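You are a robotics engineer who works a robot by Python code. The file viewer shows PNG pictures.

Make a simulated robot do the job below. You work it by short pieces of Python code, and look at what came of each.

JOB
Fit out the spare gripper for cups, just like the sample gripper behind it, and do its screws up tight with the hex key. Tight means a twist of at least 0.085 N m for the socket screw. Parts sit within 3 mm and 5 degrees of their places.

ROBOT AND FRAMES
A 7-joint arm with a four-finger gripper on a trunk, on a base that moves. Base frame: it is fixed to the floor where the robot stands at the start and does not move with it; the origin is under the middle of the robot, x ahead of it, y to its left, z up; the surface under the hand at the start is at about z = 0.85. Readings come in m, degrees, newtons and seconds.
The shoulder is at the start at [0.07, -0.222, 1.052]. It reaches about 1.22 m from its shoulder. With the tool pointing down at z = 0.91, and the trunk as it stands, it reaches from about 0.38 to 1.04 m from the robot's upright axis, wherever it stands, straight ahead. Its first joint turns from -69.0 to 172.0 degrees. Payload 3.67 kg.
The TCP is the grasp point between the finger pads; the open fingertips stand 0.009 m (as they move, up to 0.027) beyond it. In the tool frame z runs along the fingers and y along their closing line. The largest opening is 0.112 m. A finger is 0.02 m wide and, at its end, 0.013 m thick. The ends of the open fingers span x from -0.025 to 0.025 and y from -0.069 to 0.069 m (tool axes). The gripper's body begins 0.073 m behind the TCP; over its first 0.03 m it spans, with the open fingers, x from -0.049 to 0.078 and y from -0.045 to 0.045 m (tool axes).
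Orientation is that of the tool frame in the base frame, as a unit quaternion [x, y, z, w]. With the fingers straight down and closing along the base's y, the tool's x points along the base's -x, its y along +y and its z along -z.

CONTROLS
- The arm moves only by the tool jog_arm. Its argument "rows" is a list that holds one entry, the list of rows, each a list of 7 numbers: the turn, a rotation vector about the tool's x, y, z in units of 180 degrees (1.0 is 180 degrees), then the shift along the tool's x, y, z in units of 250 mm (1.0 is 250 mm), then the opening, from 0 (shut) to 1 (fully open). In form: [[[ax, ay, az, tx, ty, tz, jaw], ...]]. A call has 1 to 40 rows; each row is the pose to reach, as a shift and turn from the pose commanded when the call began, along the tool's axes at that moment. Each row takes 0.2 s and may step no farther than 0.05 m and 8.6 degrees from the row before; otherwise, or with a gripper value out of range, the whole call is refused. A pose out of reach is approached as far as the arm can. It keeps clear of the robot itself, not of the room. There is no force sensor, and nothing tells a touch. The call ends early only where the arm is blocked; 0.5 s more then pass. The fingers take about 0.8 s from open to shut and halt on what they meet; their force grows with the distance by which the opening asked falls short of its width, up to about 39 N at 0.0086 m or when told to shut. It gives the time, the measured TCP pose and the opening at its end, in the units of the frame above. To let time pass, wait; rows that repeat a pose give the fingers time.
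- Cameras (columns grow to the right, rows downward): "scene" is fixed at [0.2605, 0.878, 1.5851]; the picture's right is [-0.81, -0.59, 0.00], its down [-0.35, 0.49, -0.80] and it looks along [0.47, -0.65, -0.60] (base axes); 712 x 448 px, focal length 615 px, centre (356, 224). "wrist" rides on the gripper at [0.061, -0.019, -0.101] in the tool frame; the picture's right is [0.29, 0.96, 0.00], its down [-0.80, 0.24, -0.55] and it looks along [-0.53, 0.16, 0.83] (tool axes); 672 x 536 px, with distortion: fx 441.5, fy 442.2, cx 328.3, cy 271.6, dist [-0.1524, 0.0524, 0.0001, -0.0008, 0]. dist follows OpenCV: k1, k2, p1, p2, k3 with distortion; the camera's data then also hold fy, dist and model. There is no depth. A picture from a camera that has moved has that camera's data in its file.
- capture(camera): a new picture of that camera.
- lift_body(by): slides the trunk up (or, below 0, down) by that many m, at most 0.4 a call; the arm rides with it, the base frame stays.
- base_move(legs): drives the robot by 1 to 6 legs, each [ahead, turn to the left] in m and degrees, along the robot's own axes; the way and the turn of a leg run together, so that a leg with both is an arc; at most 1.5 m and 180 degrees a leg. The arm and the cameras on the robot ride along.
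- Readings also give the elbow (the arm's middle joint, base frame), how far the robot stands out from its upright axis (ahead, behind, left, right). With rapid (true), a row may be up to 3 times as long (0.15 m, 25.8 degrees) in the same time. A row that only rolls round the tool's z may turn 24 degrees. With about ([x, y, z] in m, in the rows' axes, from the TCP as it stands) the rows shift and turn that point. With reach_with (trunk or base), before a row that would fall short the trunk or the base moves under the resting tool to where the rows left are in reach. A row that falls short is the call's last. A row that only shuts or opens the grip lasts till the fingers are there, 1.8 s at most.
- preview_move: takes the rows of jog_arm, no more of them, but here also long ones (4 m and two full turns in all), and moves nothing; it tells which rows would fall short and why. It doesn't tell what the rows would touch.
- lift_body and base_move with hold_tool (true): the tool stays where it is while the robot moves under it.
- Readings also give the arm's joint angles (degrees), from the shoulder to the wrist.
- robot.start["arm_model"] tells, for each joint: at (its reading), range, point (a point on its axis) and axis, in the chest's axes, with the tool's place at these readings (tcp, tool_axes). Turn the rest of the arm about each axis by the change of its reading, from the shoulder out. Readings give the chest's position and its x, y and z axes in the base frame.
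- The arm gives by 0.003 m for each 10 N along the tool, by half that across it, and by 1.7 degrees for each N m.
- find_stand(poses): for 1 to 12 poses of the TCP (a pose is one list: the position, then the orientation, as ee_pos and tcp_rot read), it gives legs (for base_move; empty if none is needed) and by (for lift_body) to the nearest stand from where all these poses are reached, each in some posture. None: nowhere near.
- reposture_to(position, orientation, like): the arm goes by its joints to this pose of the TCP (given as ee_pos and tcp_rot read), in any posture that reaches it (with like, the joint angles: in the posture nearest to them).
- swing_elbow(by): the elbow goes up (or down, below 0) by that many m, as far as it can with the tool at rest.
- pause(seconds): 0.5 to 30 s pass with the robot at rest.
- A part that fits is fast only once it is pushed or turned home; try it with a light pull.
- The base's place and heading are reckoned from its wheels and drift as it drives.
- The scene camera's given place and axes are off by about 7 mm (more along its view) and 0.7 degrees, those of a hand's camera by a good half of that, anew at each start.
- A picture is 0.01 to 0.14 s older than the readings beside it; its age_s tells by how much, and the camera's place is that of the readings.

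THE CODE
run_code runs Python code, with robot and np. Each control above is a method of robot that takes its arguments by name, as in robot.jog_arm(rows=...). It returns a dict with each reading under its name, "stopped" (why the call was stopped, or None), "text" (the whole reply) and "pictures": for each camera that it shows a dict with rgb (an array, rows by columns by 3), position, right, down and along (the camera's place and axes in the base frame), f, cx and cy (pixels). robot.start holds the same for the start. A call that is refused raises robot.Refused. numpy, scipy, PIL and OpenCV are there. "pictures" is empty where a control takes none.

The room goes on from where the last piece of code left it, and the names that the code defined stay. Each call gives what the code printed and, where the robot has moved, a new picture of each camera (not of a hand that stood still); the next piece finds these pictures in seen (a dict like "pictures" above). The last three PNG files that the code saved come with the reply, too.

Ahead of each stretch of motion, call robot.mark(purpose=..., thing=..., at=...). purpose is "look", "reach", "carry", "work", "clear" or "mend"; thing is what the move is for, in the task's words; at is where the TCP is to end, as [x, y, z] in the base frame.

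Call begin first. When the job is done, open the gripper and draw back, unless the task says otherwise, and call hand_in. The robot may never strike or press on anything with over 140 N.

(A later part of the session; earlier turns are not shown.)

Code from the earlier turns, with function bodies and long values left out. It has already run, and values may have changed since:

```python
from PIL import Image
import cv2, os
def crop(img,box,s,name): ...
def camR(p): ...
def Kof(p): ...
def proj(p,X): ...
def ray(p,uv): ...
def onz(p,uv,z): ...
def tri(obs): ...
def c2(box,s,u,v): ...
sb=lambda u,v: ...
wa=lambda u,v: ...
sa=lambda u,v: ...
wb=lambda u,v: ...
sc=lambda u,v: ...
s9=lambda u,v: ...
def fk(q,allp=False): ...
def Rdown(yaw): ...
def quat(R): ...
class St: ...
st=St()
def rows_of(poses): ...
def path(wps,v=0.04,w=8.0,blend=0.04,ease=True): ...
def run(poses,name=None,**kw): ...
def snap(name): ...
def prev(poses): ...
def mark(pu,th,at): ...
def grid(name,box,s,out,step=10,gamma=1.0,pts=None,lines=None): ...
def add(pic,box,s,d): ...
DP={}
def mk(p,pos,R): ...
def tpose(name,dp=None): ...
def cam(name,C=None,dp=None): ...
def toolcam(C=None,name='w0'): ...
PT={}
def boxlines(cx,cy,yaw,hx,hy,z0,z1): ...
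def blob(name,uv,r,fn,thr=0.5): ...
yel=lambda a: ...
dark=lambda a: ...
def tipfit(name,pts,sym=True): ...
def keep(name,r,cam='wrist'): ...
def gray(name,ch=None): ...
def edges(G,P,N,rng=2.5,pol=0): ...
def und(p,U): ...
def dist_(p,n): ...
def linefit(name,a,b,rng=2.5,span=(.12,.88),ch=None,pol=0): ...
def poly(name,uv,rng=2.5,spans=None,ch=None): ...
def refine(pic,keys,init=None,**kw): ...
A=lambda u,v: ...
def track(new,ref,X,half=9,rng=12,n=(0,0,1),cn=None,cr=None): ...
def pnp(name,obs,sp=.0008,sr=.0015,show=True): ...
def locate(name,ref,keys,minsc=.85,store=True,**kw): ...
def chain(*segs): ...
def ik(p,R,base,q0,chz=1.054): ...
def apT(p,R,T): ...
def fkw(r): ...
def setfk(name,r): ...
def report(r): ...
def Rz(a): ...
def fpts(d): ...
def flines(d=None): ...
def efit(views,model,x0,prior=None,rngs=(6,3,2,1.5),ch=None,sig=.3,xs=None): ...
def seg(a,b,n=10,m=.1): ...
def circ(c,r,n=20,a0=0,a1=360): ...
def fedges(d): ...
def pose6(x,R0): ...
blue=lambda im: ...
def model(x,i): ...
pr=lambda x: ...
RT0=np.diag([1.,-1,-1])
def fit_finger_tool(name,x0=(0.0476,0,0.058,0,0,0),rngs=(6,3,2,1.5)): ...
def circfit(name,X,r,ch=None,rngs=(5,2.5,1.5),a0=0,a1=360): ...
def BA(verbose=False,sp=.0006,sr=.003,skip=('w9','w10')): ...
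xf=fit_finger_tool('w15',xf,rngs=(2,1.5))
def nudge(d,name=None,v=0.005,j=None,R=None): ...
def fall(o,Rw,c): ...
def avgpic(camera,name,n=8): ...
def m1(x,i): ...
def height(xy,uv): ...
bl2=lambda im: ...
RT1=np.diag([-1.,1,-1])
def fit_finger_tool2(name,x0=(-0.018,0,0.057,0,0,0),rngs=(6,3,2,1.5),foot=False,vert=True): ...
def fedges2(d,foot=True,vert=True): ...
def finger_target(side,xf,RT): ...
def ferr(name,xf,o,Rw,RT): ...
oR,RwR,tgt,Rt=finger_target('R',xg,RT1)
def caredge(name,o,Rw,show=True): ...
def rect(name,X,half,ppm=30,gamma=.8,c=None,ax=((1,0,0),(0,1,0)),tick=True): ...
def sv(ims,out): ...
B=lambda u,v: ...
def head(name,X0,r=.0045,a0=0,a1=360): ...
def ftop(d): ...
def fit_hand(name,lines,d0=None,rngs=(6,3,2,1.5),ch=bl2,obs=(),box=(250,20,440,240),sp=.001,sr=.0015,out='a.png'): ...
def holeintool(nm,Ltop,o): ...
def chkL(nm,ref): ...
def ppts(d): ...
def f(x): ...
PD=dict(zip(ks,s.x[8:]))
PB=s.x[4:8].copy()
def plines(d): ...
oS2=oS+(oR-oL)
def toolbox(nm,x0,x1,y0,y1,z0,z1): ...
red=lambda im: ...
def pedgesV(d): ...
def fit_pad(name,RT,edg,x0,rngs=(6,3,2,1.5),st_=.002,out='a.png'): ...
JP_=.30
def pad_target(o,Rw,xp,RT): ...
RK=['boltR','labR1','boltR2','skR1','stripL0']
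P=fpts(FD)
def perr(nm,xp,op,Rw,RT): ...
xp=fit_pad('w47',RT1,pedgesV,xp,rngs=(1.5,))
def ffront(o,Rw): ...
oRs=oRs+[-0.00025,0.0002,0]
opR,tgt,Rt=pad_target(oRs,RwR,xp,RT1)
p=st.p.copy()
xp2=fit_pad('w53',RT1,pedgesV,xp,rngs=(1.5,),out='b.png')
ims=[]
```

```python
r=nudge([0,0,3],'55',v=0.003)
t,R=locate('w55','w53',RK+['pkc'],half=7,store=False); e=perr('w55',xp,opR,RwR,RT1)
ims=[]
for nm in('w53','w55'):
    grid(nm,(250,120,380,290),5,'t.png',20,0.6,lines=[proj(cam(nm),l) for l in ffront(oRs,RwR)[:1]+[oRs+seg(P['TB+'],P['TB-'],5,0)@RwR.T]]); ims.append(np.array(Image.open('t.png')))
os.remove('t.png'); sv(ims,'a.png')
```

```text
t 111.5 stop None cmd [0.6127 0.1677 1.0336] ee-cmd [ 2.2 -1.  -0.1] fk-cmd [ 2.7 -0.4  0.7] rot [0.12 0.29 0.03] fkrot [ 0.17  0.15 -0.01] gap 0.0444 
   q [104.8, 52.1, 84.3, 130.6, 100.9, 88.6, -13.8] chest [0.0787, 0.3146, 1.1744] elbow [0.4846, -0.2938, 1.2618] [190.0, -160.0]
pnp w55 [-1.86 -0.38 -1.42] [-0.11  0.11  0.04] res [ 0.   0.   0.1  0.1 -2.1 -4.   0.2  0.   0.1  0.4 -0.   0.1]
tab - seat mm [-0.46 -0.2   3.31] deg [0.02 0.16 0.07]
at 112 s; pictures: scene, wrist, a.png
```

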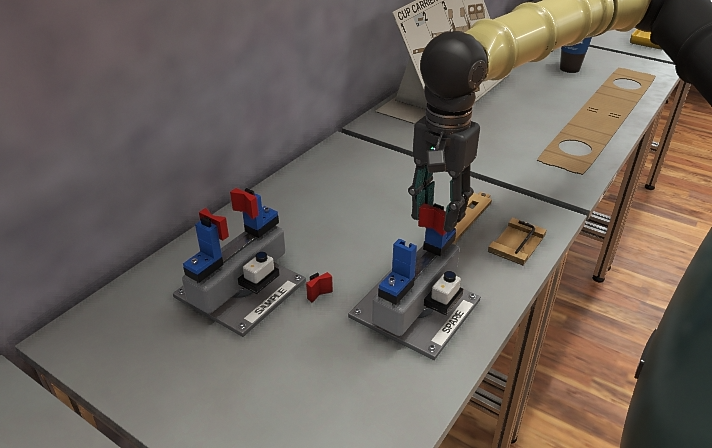

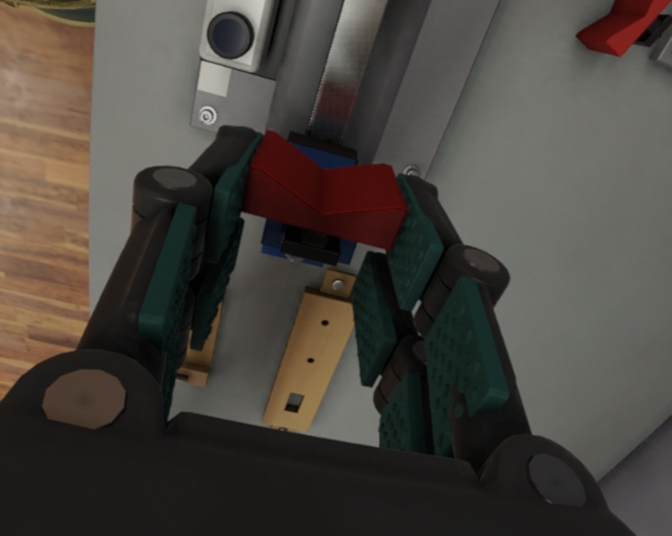

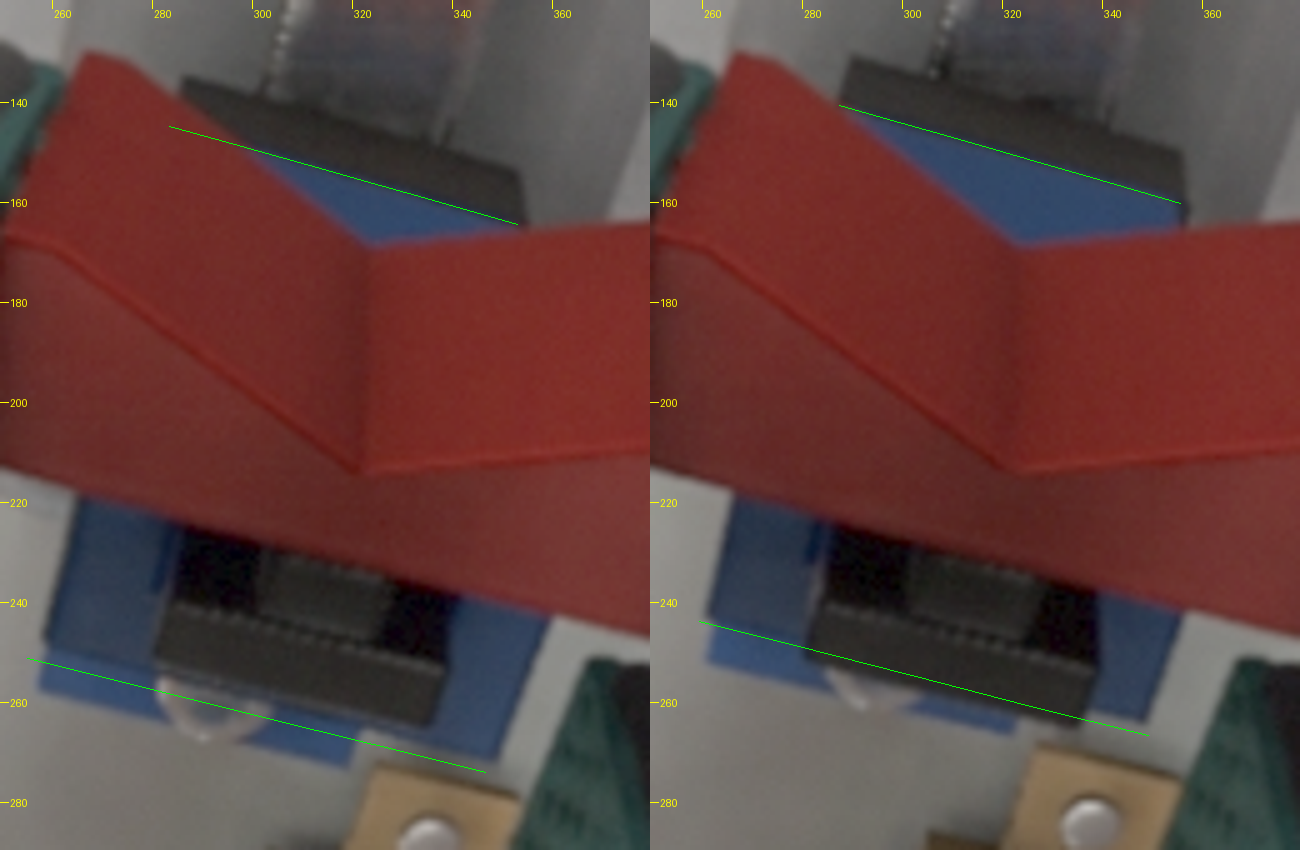

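```python
Pp=ppts(PD)
def padvsfinger(nm,o,yw,side,out):
    c=cam(nm)
    if side=='R':
        LF=[seg(P['Fb+'],P['Fb-'],10),seg(P['Fb-'],P['Eb-'],10),seg(P['E-'],P['Eb-'],3),seg(P['Fb+'],P['Fb+']+[0,0,.018],6)]
        LP=[seg(Pp[a],Pp[b],8) for a,b in[('Gb+','Vb'),('Gb-','Vb'),('Ft+','Fb+'),('Gt+','Vt'),('Gt-','Vt'),('Bt+','Mt+')]]
    m=lambda x,i:[o+[x[0],x[1],0]+l@Rz(yw).T for l in LF]+[o+[x[0],x[1],0]+(l+[-.0414,0,x[2]])@Rz(yw).T for l in LP]
    x,e=efit([(c,nm)],m,[0,0,.034],lambda x:x[:2]/.003,rngs=(2,1.5,1.5),ch=lambda im:im[...,2]-im[...,0]*.6,xs=1e-3); print(nm,x*1e3,e)
    u=proj(c,o+[0,0,.035])[0].astype(int); grid(nm,(u[0]-40,u[1]-35,u[0]+25,u[1]+40),12,out,10,0.7,lines=[proj(c,l) for l in m(x,0)])
padvsfinger('s20',oS2,271.6,'R','a.png'); padvsfinger('s53',oRs,271.6,'R','b.png')
```

```text
s20 [ 0.3849 -0.1631 34.3068] 0.08852504920896638
s53 [ 0.7582  0.2691 33.6231] 0.07582074250418078
at 112 s; pictures: a.png, b.png
```

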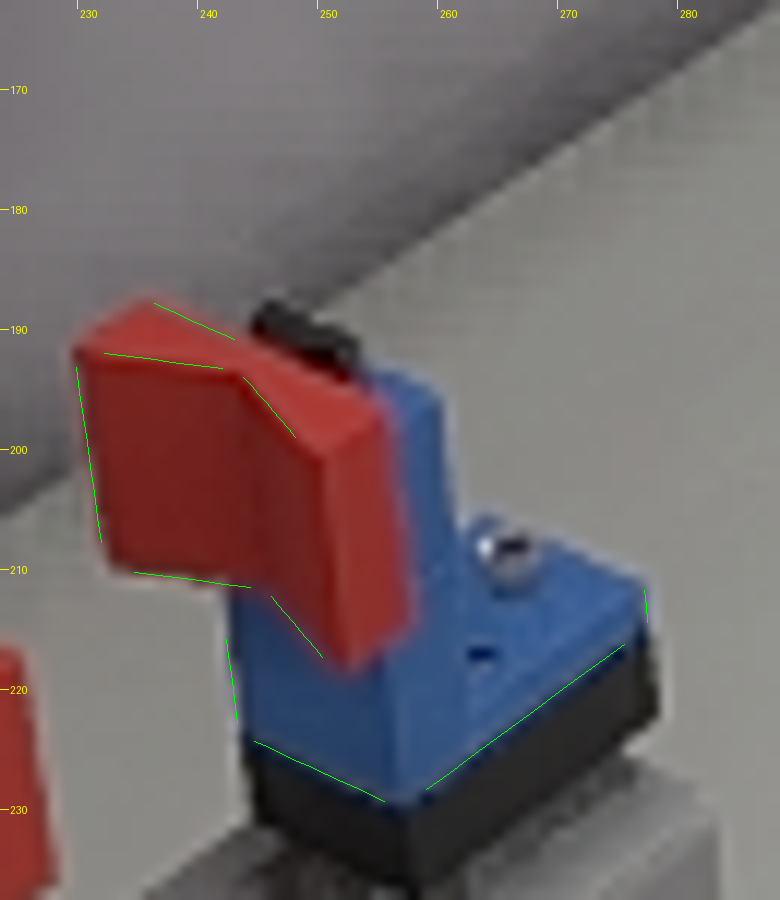

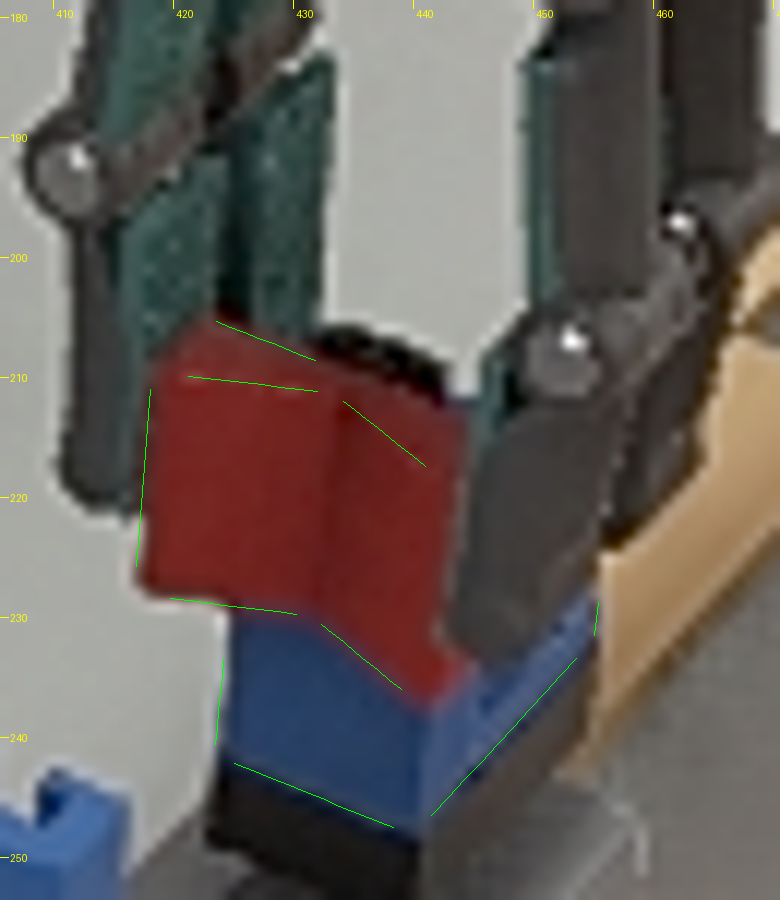

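```python
p=st.p.copy(); Rc=st.R
mark('work','red pad',np.r_[p[:2],1.020])
r=run([(np.r_[p[:2],z],Rc,JP_) for z in(1.028,1.0235,1.020,1.020)],'56')
t,R=locate('w56','w53',['boltR','labR1','skR1','stripL0','pkc'],half=7,store=False); e=perr('w56',xp,opR,RwR,RT1)
p=np.r_[p[:2],1.028]
mark('clear','red pad',p+[0,0,0.04])
r=run(chain([(p,Rc,JP_),(p,Rc,.52)],lambda:path([(p+[0,0,0.036],Rc,.54)],v=.03,ease=False)),'57')
Rb=Rdown(PB[3]); tpb=PB[:3]-0.022*Rb[:,0]
mark('reach','red pad',(tpb[0],tpb[1],0.888))
ps=path([((0.66,0.21,1.075),Rdown(55),.55),((0.735,0.28,1.03),Rdown(-5),.56),((tpb[0],tpb[1],0.97),Rb,.56),((tpb[0],tpb[1],0.932),Rb,.56)],v=.035)
prev(ps); r=run(ps,'58')
grid('w58',(230,60,450,260),5,'a.png',20,0.6,lines=[proj(cam('w58'),PB[:3]+l@Rz(PB[3]).T) for l in plines(PD)])
```

```text
t 112.4 stop None cmd [0.6127 0.1677 1.02  ] ee-cmd [-0.   0.6  8.7] fk-cmd [-0.1  0.  10.5] rot [ 0.45 -0.03  0.03] fkrot [ 0.47 -0.03  0.05] gap 0.0444 
   q [104.5, 52.2, 83.9, 130.8, 100.3, 87.9, -13.8] chest [0.0759, 0.3144, 1.1756] elbow [0.482, -0.2945, 1.2581] [190.0, -160.0]
pnp w56 [ 0.47 -0.06 -0.85] [-0.01 -0.   -0.06] res [ 0.1  0.   0.   0.1  0.1 -0.1 -0.2 -0.2 -0.1  0. ]
tab - seat mm [-0.71  0.81  0.12] deg [ 0.43 -0.12  0.01]
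t 114.1 stop None cmd [0.6127 0.1677 1.064 ] ee-cmd [ 2.2 -0.5  3. ] fk-cmd [ 1.1 -0.6  3.3] rot [-0.28  0.04  0.03] fkrot [-0.18  0.04  0.03] gap 0.0598 
   q [107.6, 51.8, 85.7, 129.6, 104.4, 90.7, -14.3] chest [0.0762, 0.315, 1.1722] elbow [0.4794, -0.294, 1.2757] [190.0, -160.0]
every row is in reach
t 117.7 stop None cmd [0.7452 0.2895 0.932 ] ee-cmd [ 1.5 -0.4  1.3] fk-cmd [ 2.1 -0.5  2.9] rot [0.16 0.03 0.09] fkrot [ 0.15 -0.01  0.12] gap 0.0626 
   q [102.1, 32.2, 73.1, 109.6, 96.3, 76.8, 89.7] chest [0.0771, 0.3146, 1.1754] elbow [0.5966, -0.1546, 1.2612] [80.0, -260.0]
at 118 s; pictures: scene, wrist, a.png
```

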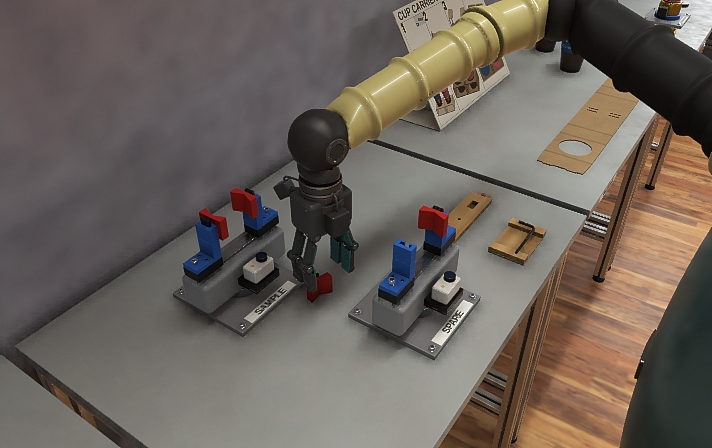

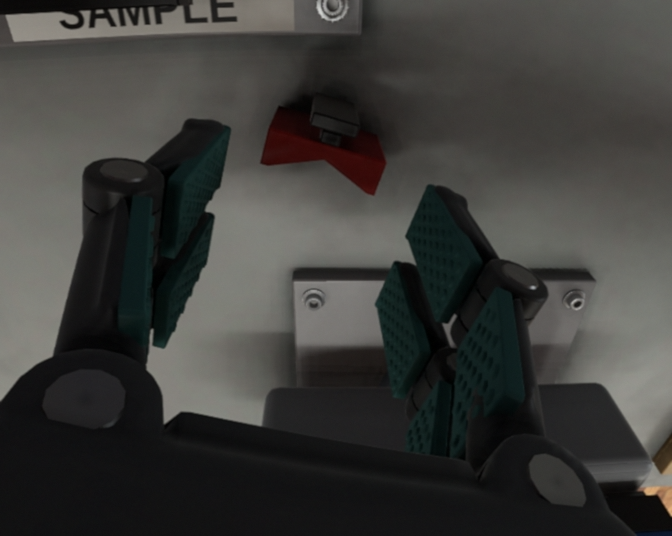

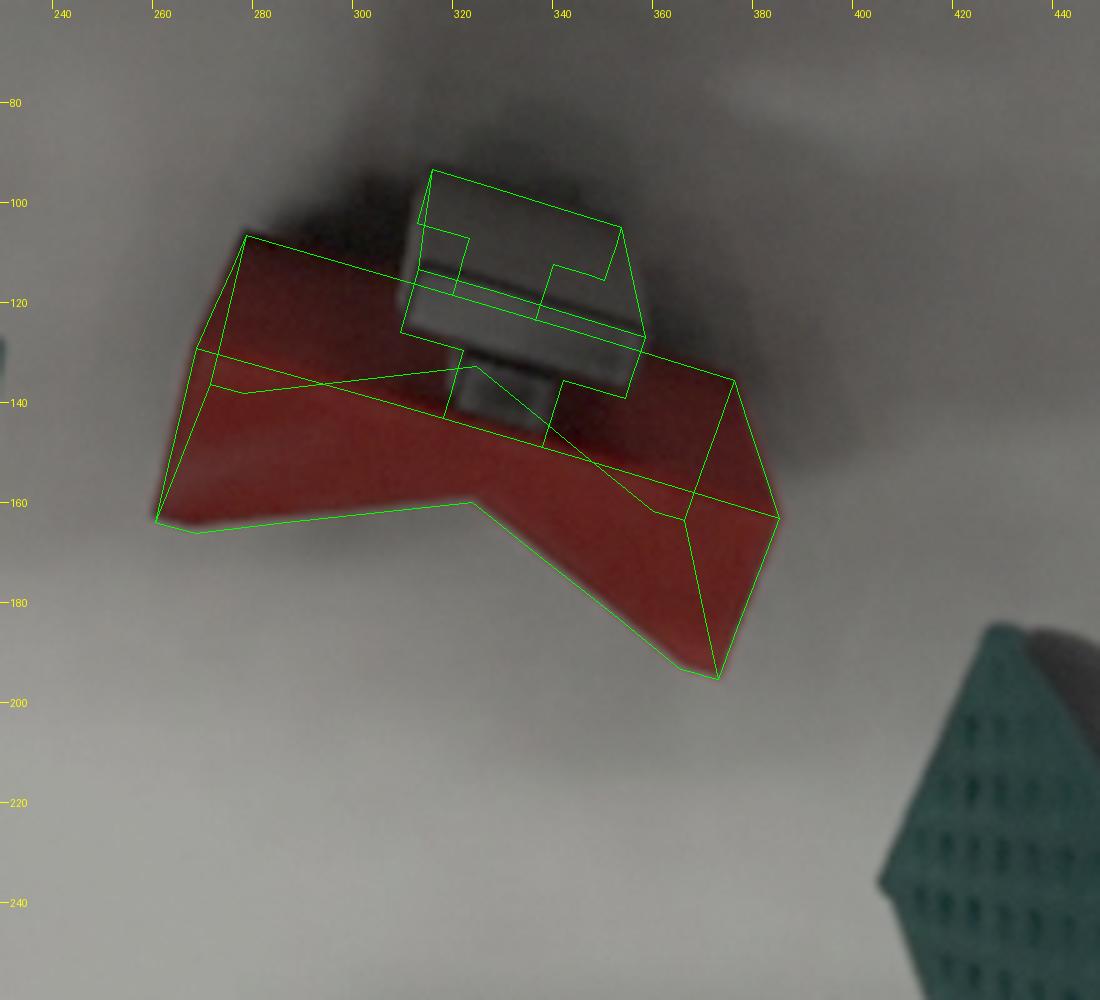

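```python
r=run(path([(np.r_[tpb[:2]+[-0.0012,0.0],0.887],Rb,.48)],v=0.018),'59')
def pedgesT(d):
    P=ppts(d); E=[('Gt+','Vt',10),('Gt-','Vt',10),('Bt+','Ft+',6),('Bt-','Ft-',6),('Bt+','Bb+',6),('Bt-','Bb-',6),('Ob+','Ob-',8),('Ot+','Ob+',5),('Ot-','Ob-',5)]
    return [seg(P[a],P[b],n) for a,b,n in E]+[seg(P['Bb'+n],P['Bb'+n]*[1,.5,1],5) for n in '+-']
t,R=tpose('w59'); x0=np.r_[R.T@(PB[:3]-t),0,0,0]; print(x0)
xq=fit_pad('w59',RT0,pedgesT,x0,out='b.png')
assert abs(xq[1])<0.003 and 0.018<xq[0]<0.025
r=run([(st.p,st.R,JP_)],'60')
xq=fit_pad('w60',RT0,pedgesT,xq*[1,0,1,1,1,1],rngs=(3,2,1.5))
```

```text
t 119.1 stop None cmd [0.744  0.2895 0.887 ] ee-cmd [2.6 0.7 2.4] fk-cmd [1.4 0.9 2.7] rot [0.06 0.16 0.09] fkrot [0.07 0.21 0.16] gap 0.0537 
   q [99.1, 31.7, 71.5, 109.3, 93.1, 74.6, 90.4] chest [0.0773, 0.3155, 1.1754] elbow [0.6017, -0.1518, 1.237] [80.0, -260.0]
[0.0222 0.001  0.0395 0.     0.     0.    ]
pad in tool [22.63  0.06 38.91] [0.55 0.22 0.54] err 0.11
t 119.7 stop None cmd [0.744  0.2895 0.887 ] ee-cmd [2.7 0.3 2.4] fk-cmd [1.5 1.3 2.7] rot [0.06 0.16 0.09] fkrot [0.17 0.18 0.16] gap 0.044 
   q [99.1, 31.7, 71.5, 109.3, 93.1, 74.5, 90.4] chest [0.0773, 0.3155, 1.1754] elbow [0.6017, -0.1518, 1.237] [80.0, -260.0]
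pad in tool [22.98 -0.69 37.55] [ 0.86 -0.04  0.54] err 0.11
at 120 s; pictures: scene, wrist, b.png, a.png
```

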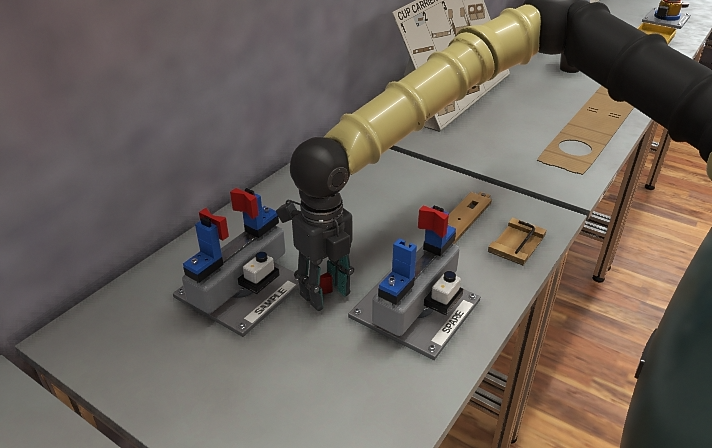

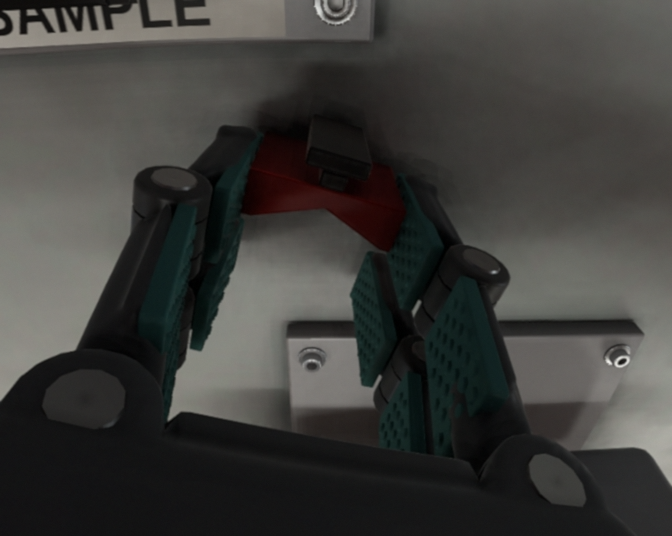

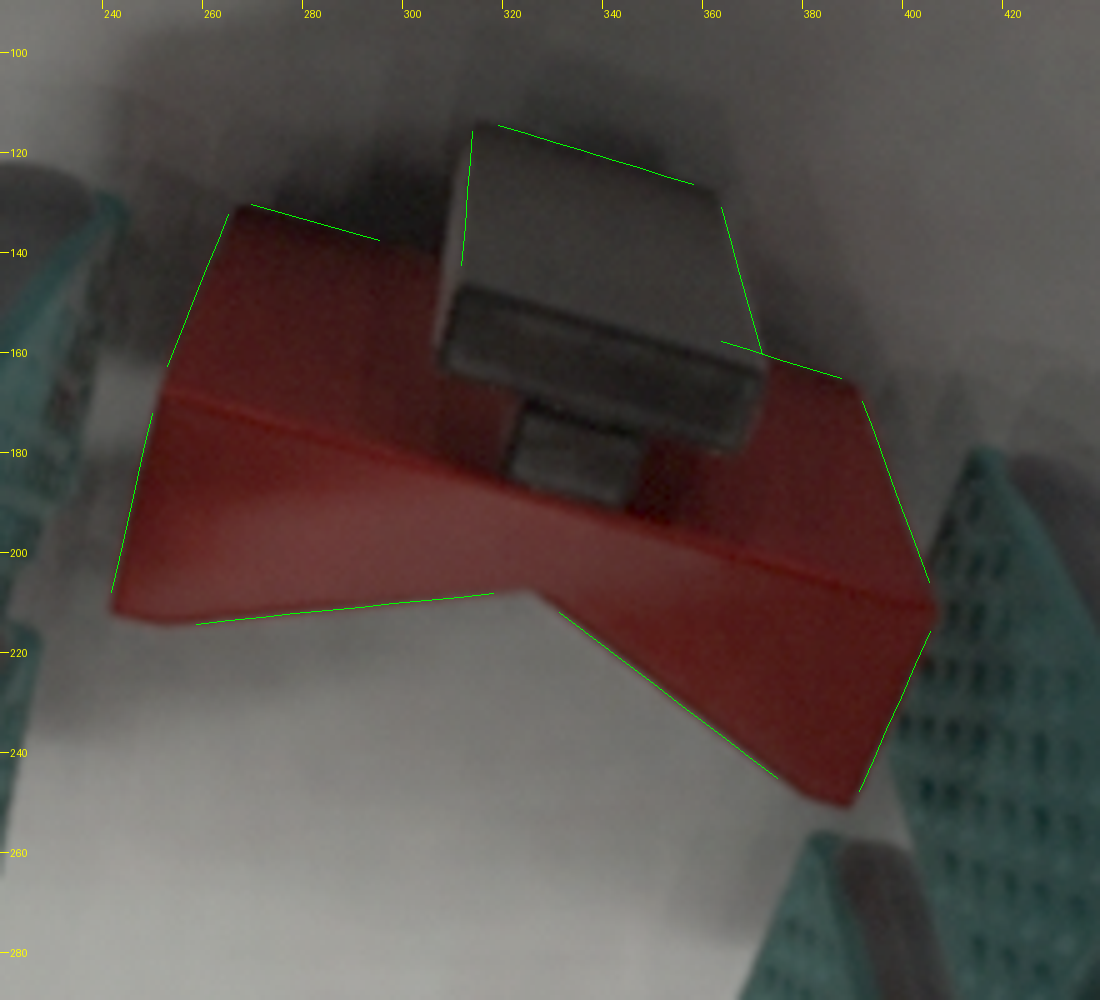

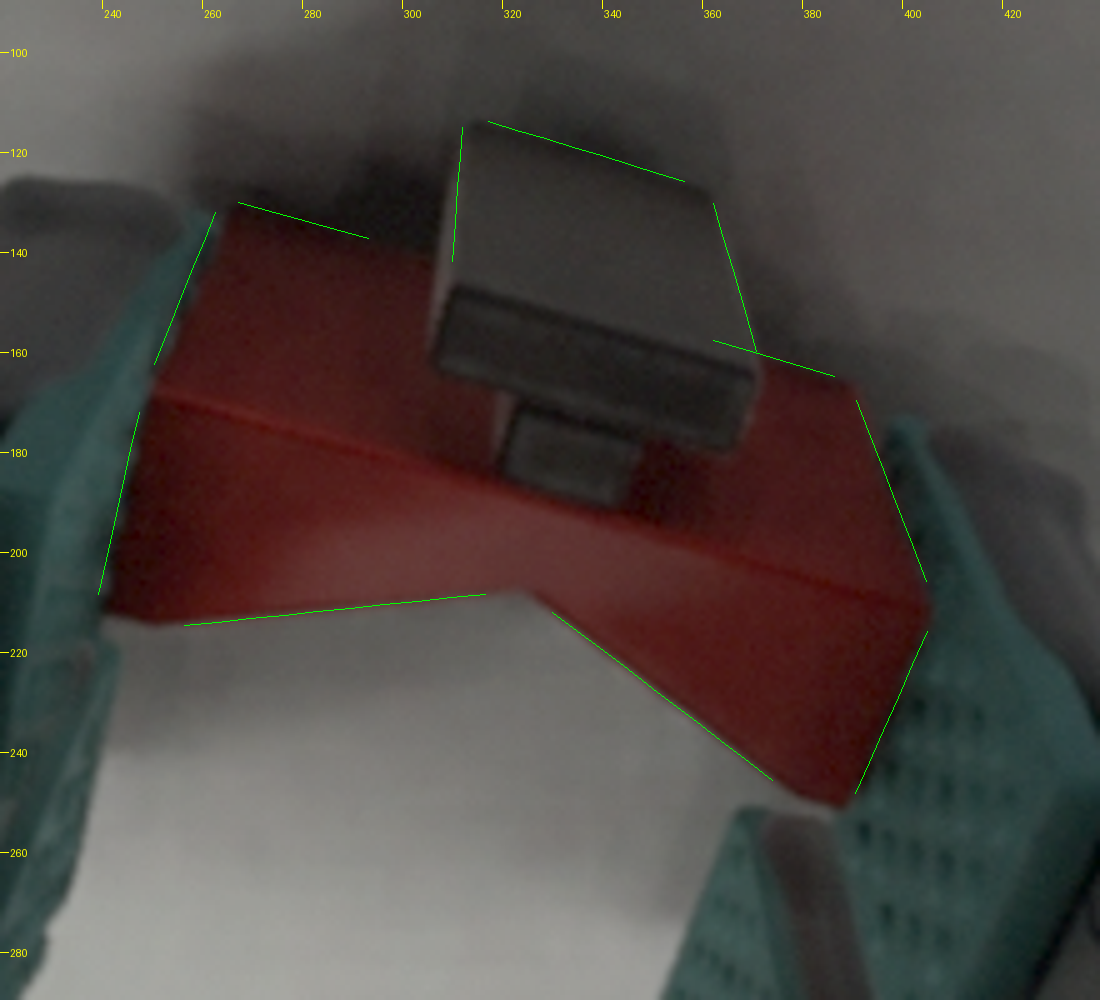

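```python
xq=np.array([.0226,-.0001,.0389,0,0,0])
oL,RwL,_,_=finger_target('L',xf,RT0); oLs=oL+[0.0002,-0.0004,0]
opL,tgt,Rt=pad_target(oLs,RwL,xq,RT0); print(opL,tgt)
mark('carry','red pad',tgt)
p=st.p.copy()
r=run(path([(p+[-0.004,0,0.10],st.R,JP_),((0.70,0.265,1.08),Rdown(35),JP_),(tgt+[0.012,0.002,0.056],Rt,JP_),(tgt+[0,0,0.043],Rt,JP_),(tgt+[0,0,0.032],Rt,JP_)],v=.035),'61')
grid('w61',(220,20,440,260),4.5,'a.png',20,0.6,lines=[proj(cam('w61'),oLs+l@RwL.T) for l in flines()[:16]])
```

```text
[0.6117 0.2581 0.9912] [0.6125 0.2355 1.0301]
t 123.8 stop None cmd [0.6125 0.2355 1.0621] ee-cmd [2.  1.6 0.7] fk-cmd [1.4 0.5 0.8] rot [ 0.12 -0.03  0.01] fkrot [ 0.15 -0.04  0.05] gap 0.044 
   q [105.1, 43.5, 87.5, 128.1, 103.4, 89.4, -7.5] chest [0.0774, 0.3146, 1.1767] elbow [0.5356, -0.2368, 1.2806] [180.0, -160.0]
at 124 s; pictures: scene, wrist, a.png
```

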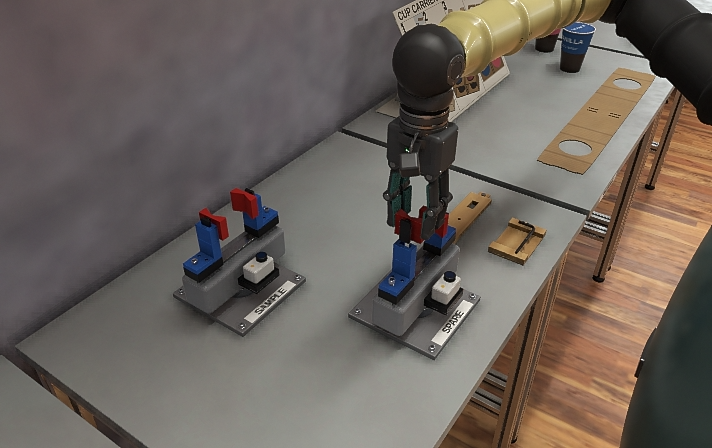

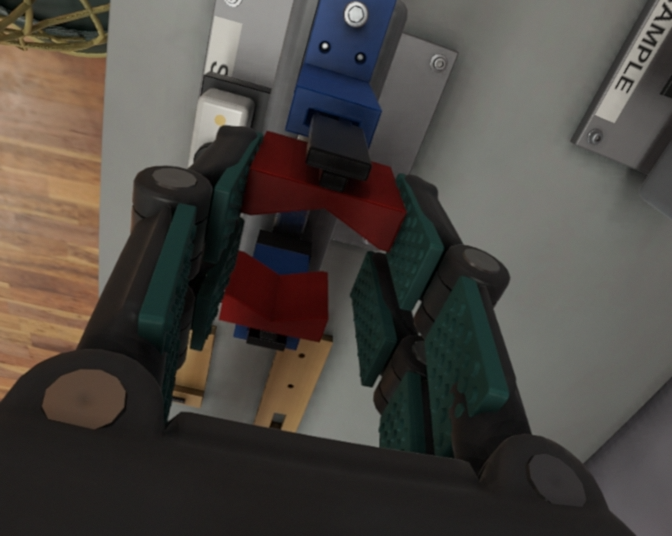

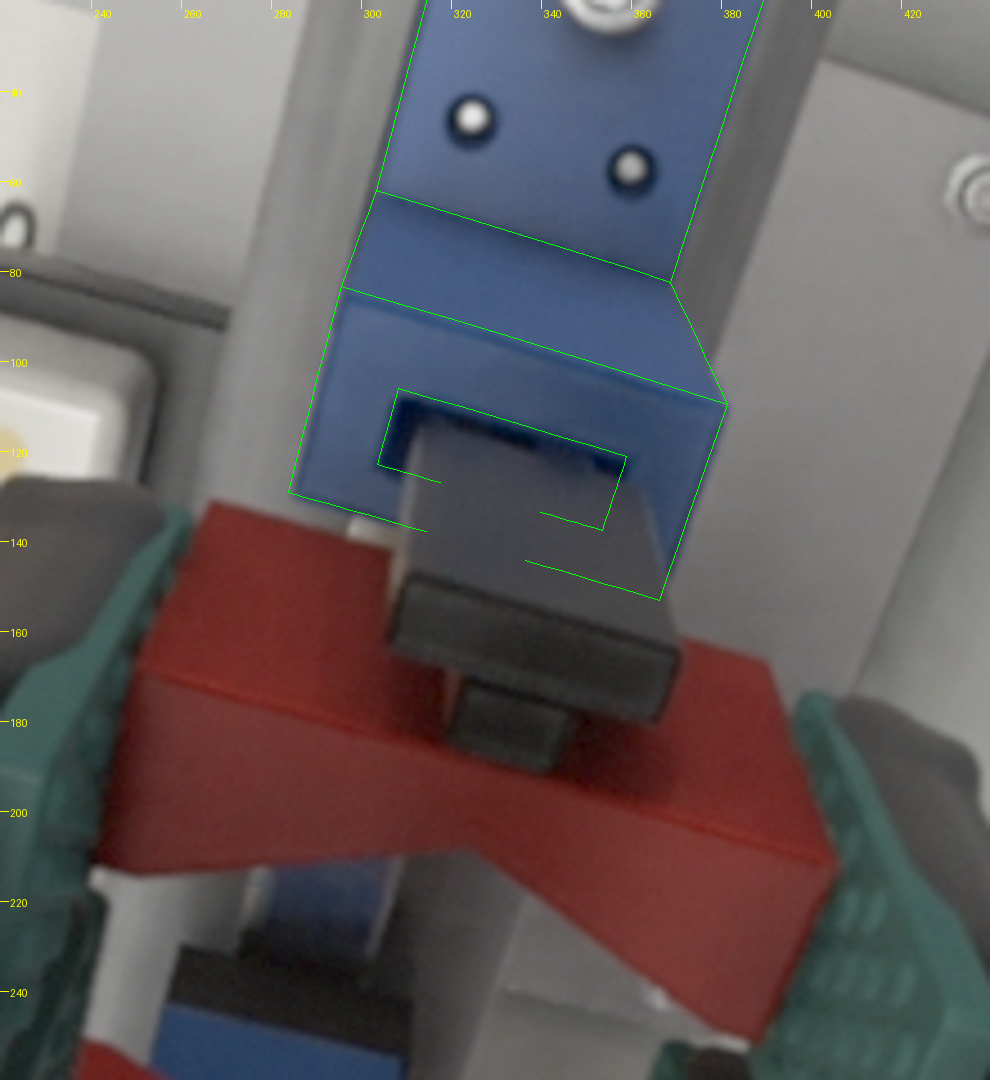

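```python
LL=[oLs+l@RwL.T for l in [seg(P['B+'],P['E+']*[0,1,1],10),seg(P['B-'],P['E-']*[0,1,1],10),seg(P['B+'],P['TB+'],6),seg(P['B-'],P['TB-'],6),seg(P['TB+'],P['TF+'],8),seg(P['TB-'],P['TF-']+[.005,0,0],6),seg(P['S0+'],P['S0-'],10),seg(P['S0+'],P['S1+'],4),circ(P['p+'],.0026,12),circ(P['p-'],.0026,12)]]
t,R=fit_hand('w61',LL,rngs=(3,2,1.5),box=(250,0,440,200),sr=.001,out='b.png')
def pedgesT2(d):
    P=ppts(d); return [seg(P[a],P[b],n) for a,b,n in [('Gt+','Vt',10),('Gt-','Vt',10),('Bt+','Ft+',6),('Bt-','Ft-',6),('Bt+','Bb+',6),('Bt-','Bb-',6),('Ob+','Ob-',8)]]+[seg(P['Bb'+n],P['Bb'+n]*[1,.6,1],6) for n in '+-']
xq2=fit_pad('w61',RT0,pedgesT2,xq,rngs=(2,1.5),st_=.001)
e=perr('w61',xq,opL,RwL,RT0); e=perr('w61',xq2,opL,RwL,RT0)
```

```text
hand [-0.97  0.03 -1.04] [ 0.09 -1.08 -0.  ] err 0.12
pad in tool [22.53 -0.23 38.73] [-0.    0.01  0.25] err 0.12
tab - seat mm [ 1.19  0.66 31.89] deg [ 0.24 -1.12  0.05]
tab - seat mm [ 1.08  0.58 32.06] deg [ 0.25 -1.12 -0.2 ]
at 124 s; pictures: b.png, a.png
```

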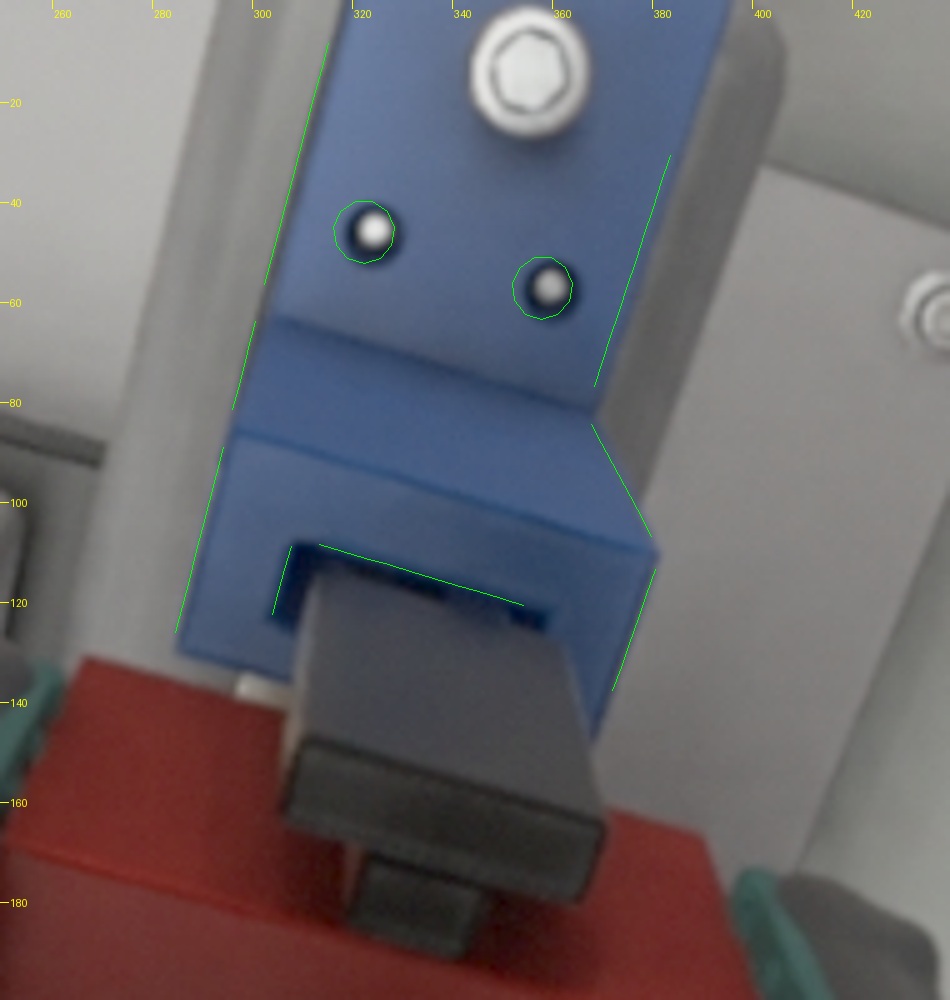

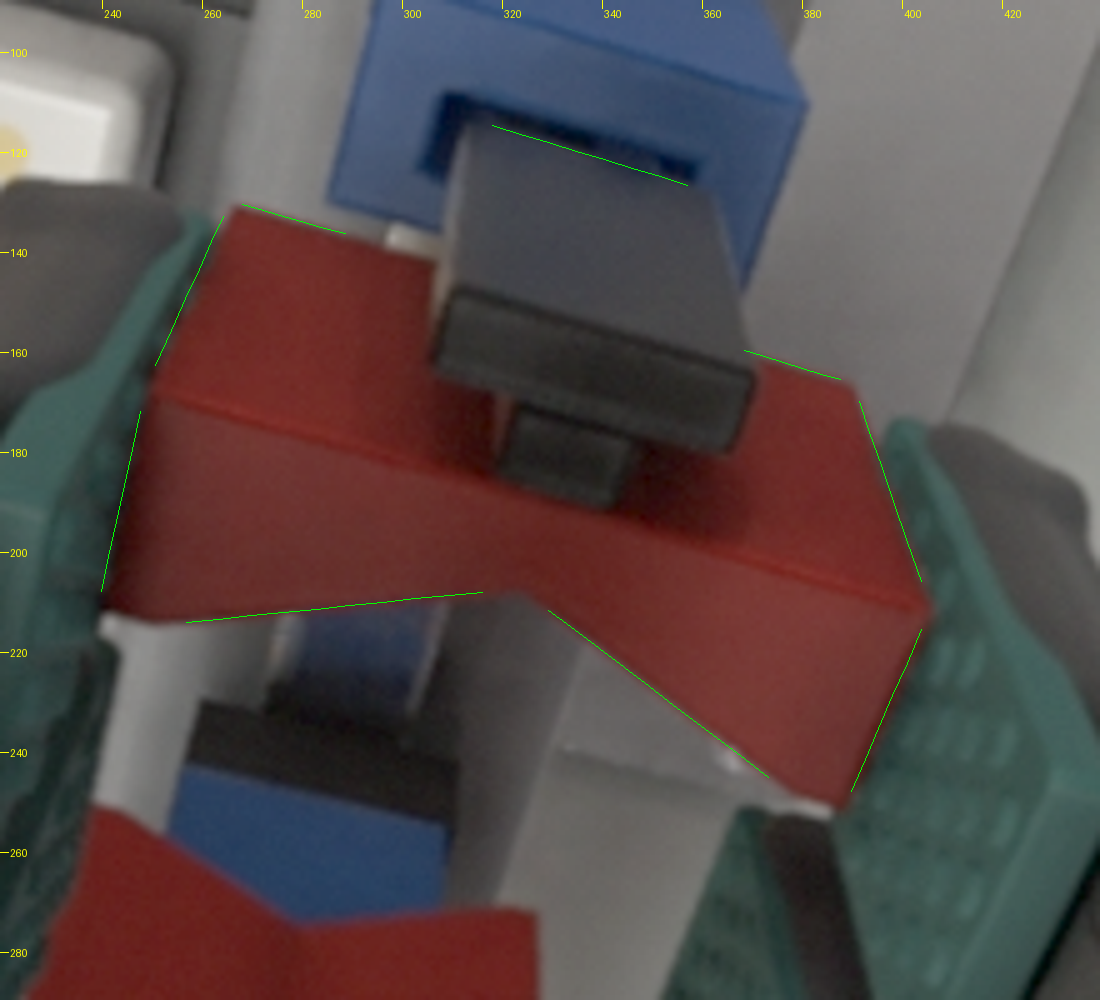

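```python
LL2=[oLs+l@RwL.T for l in [seg(P['TB+'],P['TF+'],8),seg(P['TB-'],P['TF-']+[.006,0,0],6),seg(P['S0+'],P['S0-'],10),seg(P['S0+'],P['S1+'],4),circ(P['p+'],.0026,12),circ(P['p-'],.0026,12)]]
DP.pop('w61'); t,R=fit_hand('w61',LL2,rngs=(3,2,1.5),box=(250,0,440,200),sr=.0004,out='b.png'); e=perr('w61',xq2,opL,RwL,RT0)
r=nudge([-e[0]*1e3,-e[1]*1e3*.6,-4.3],'62')
t,R=fit_hand('w62',LL2,d0=DP['w61']*[1,1,1,0,0,0],rngs=(4,2,1.5),box=(250,0,440,200),sr=.0004,out='a.png'); e=perr('w62',xq2,opL,RwL,RT0)
```

```text
hand [-0.16  0.23 -0.44] [ 0.   -0.02 -0.01] err 0.11
tab - seat mm [ 1.18  0.72 32.63] deg [ 0.16 -0.06 -0.2 ]
t 124.2 stop None cmd [0.6113 0.2351 1.0578] ee-cmd [ 1.3 -0.2  2.3] fk-cmd [ 1.3 -0.2  1.5] rot [ 0.12 -0.03  0.01] fkrot [ 0.06 -0.14  0.09] gap 0.044 
   q [105.0, 43.6, 87.2, 128.4, 103.0, 89.2, -7.4] chest [0.0772, 0.3144, 1.1766] elbow [0.5325, -0.2389, 1.2779] [180.0, -160.0]
hand [-0.29 -0.68 -1.47] [ 1.22  0.   -0.  ] err 0.08
tab - seat mm [-0.19 -0.52 28.58] deg [ 1.29 -0.14 -0.16]
at 124 s; pictures: scene, wrist, b.png, a.png
```

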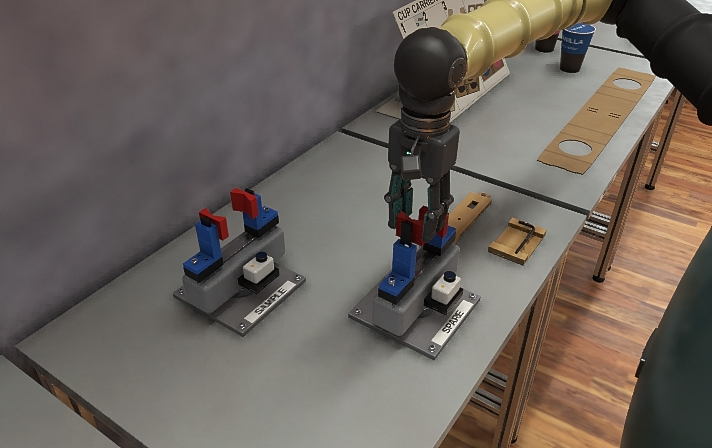

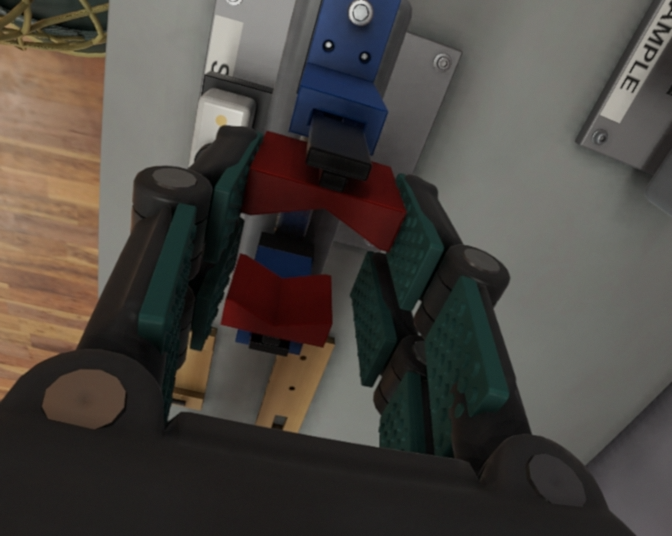

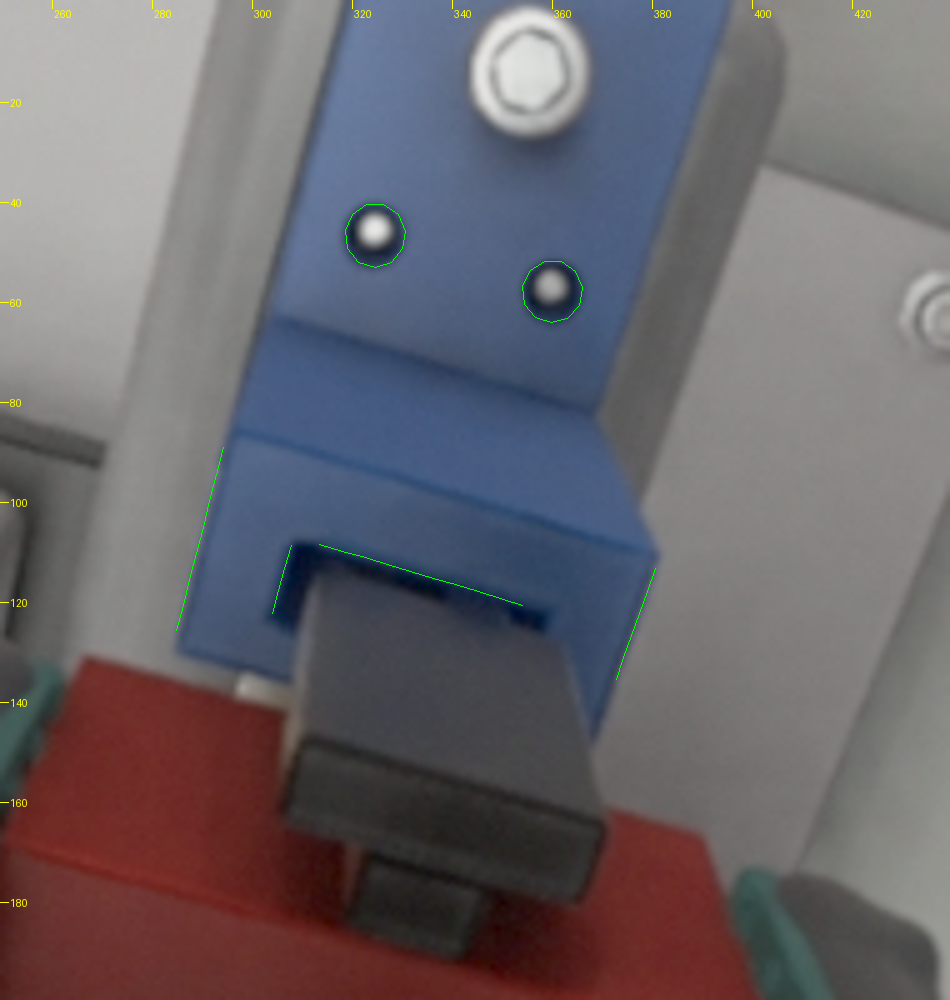

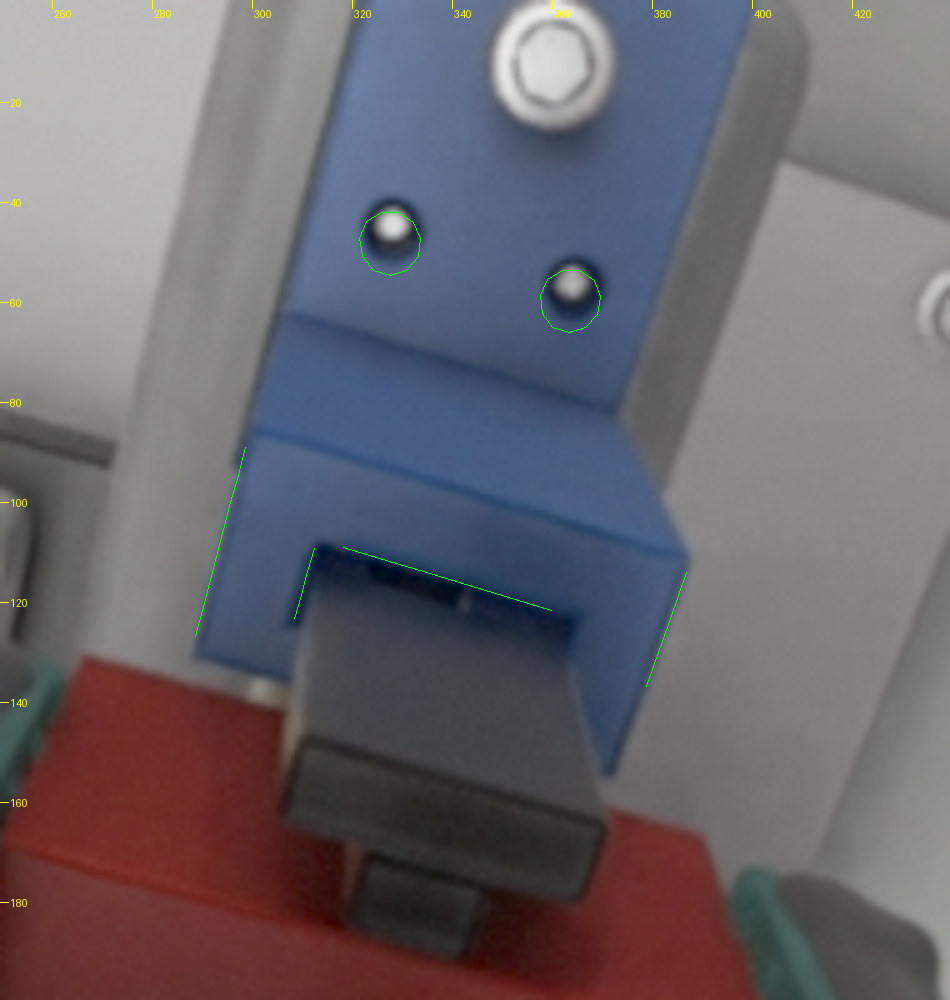

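```python
p=st.p+np.array([0.1,0.4,0])*1e-3
r=run([(p+[0,0,-z*1e-3],st.R,st.j) for z in(0.8,3,6.5)],'63')
PT['pinLa']=onz(cam('w61'),(324.2,45.8),.9625)
LK3=['boltL3','SlabR1','SboltR','SE','led2','shR']
t,R=locate('w63','w61',LK3,half=7,store=False); e=perr('w63',xq2,opL,RwL,RT0)
grid('w63',(250,0,440,200),5,'a.png',20,0.6,lines=[proj(cam('w63'),l) for l in LL2])
```

```text
t 125.1 stop None cmd [0.6114 0.2355 1.0513] ee-cmd [2.2 0.9 1. ] fk-cmd [ 2.4 -0.3  1. ] rot [ 0.12 -0.03  0.01] fkrot [ 0.03 -0.03 -0.08] gap 0.044 
   q [104.6, 43.6, 86.7, 128.4, 102.4, 88.8, -7.3] chest [0.0773, 0.3148, 1.1766] elbow [0.5352, -0.2403, 1.2756] [180.0, -160.0]
pnp w63 [-0.8  -0.78  0.93] [0.36 0.12 0.25] res [ 0.9 -0.6 -0.  -0.2 -0.1 -0.  -0.1  0.1 -0.3  2.1 -0.  -0.3]
tab - seat mm [ 0.3  -0.97 23.49] deg [ 0.41  0.09 -0.09]
at 125 s; pictures: scene, wrist, a.png
```

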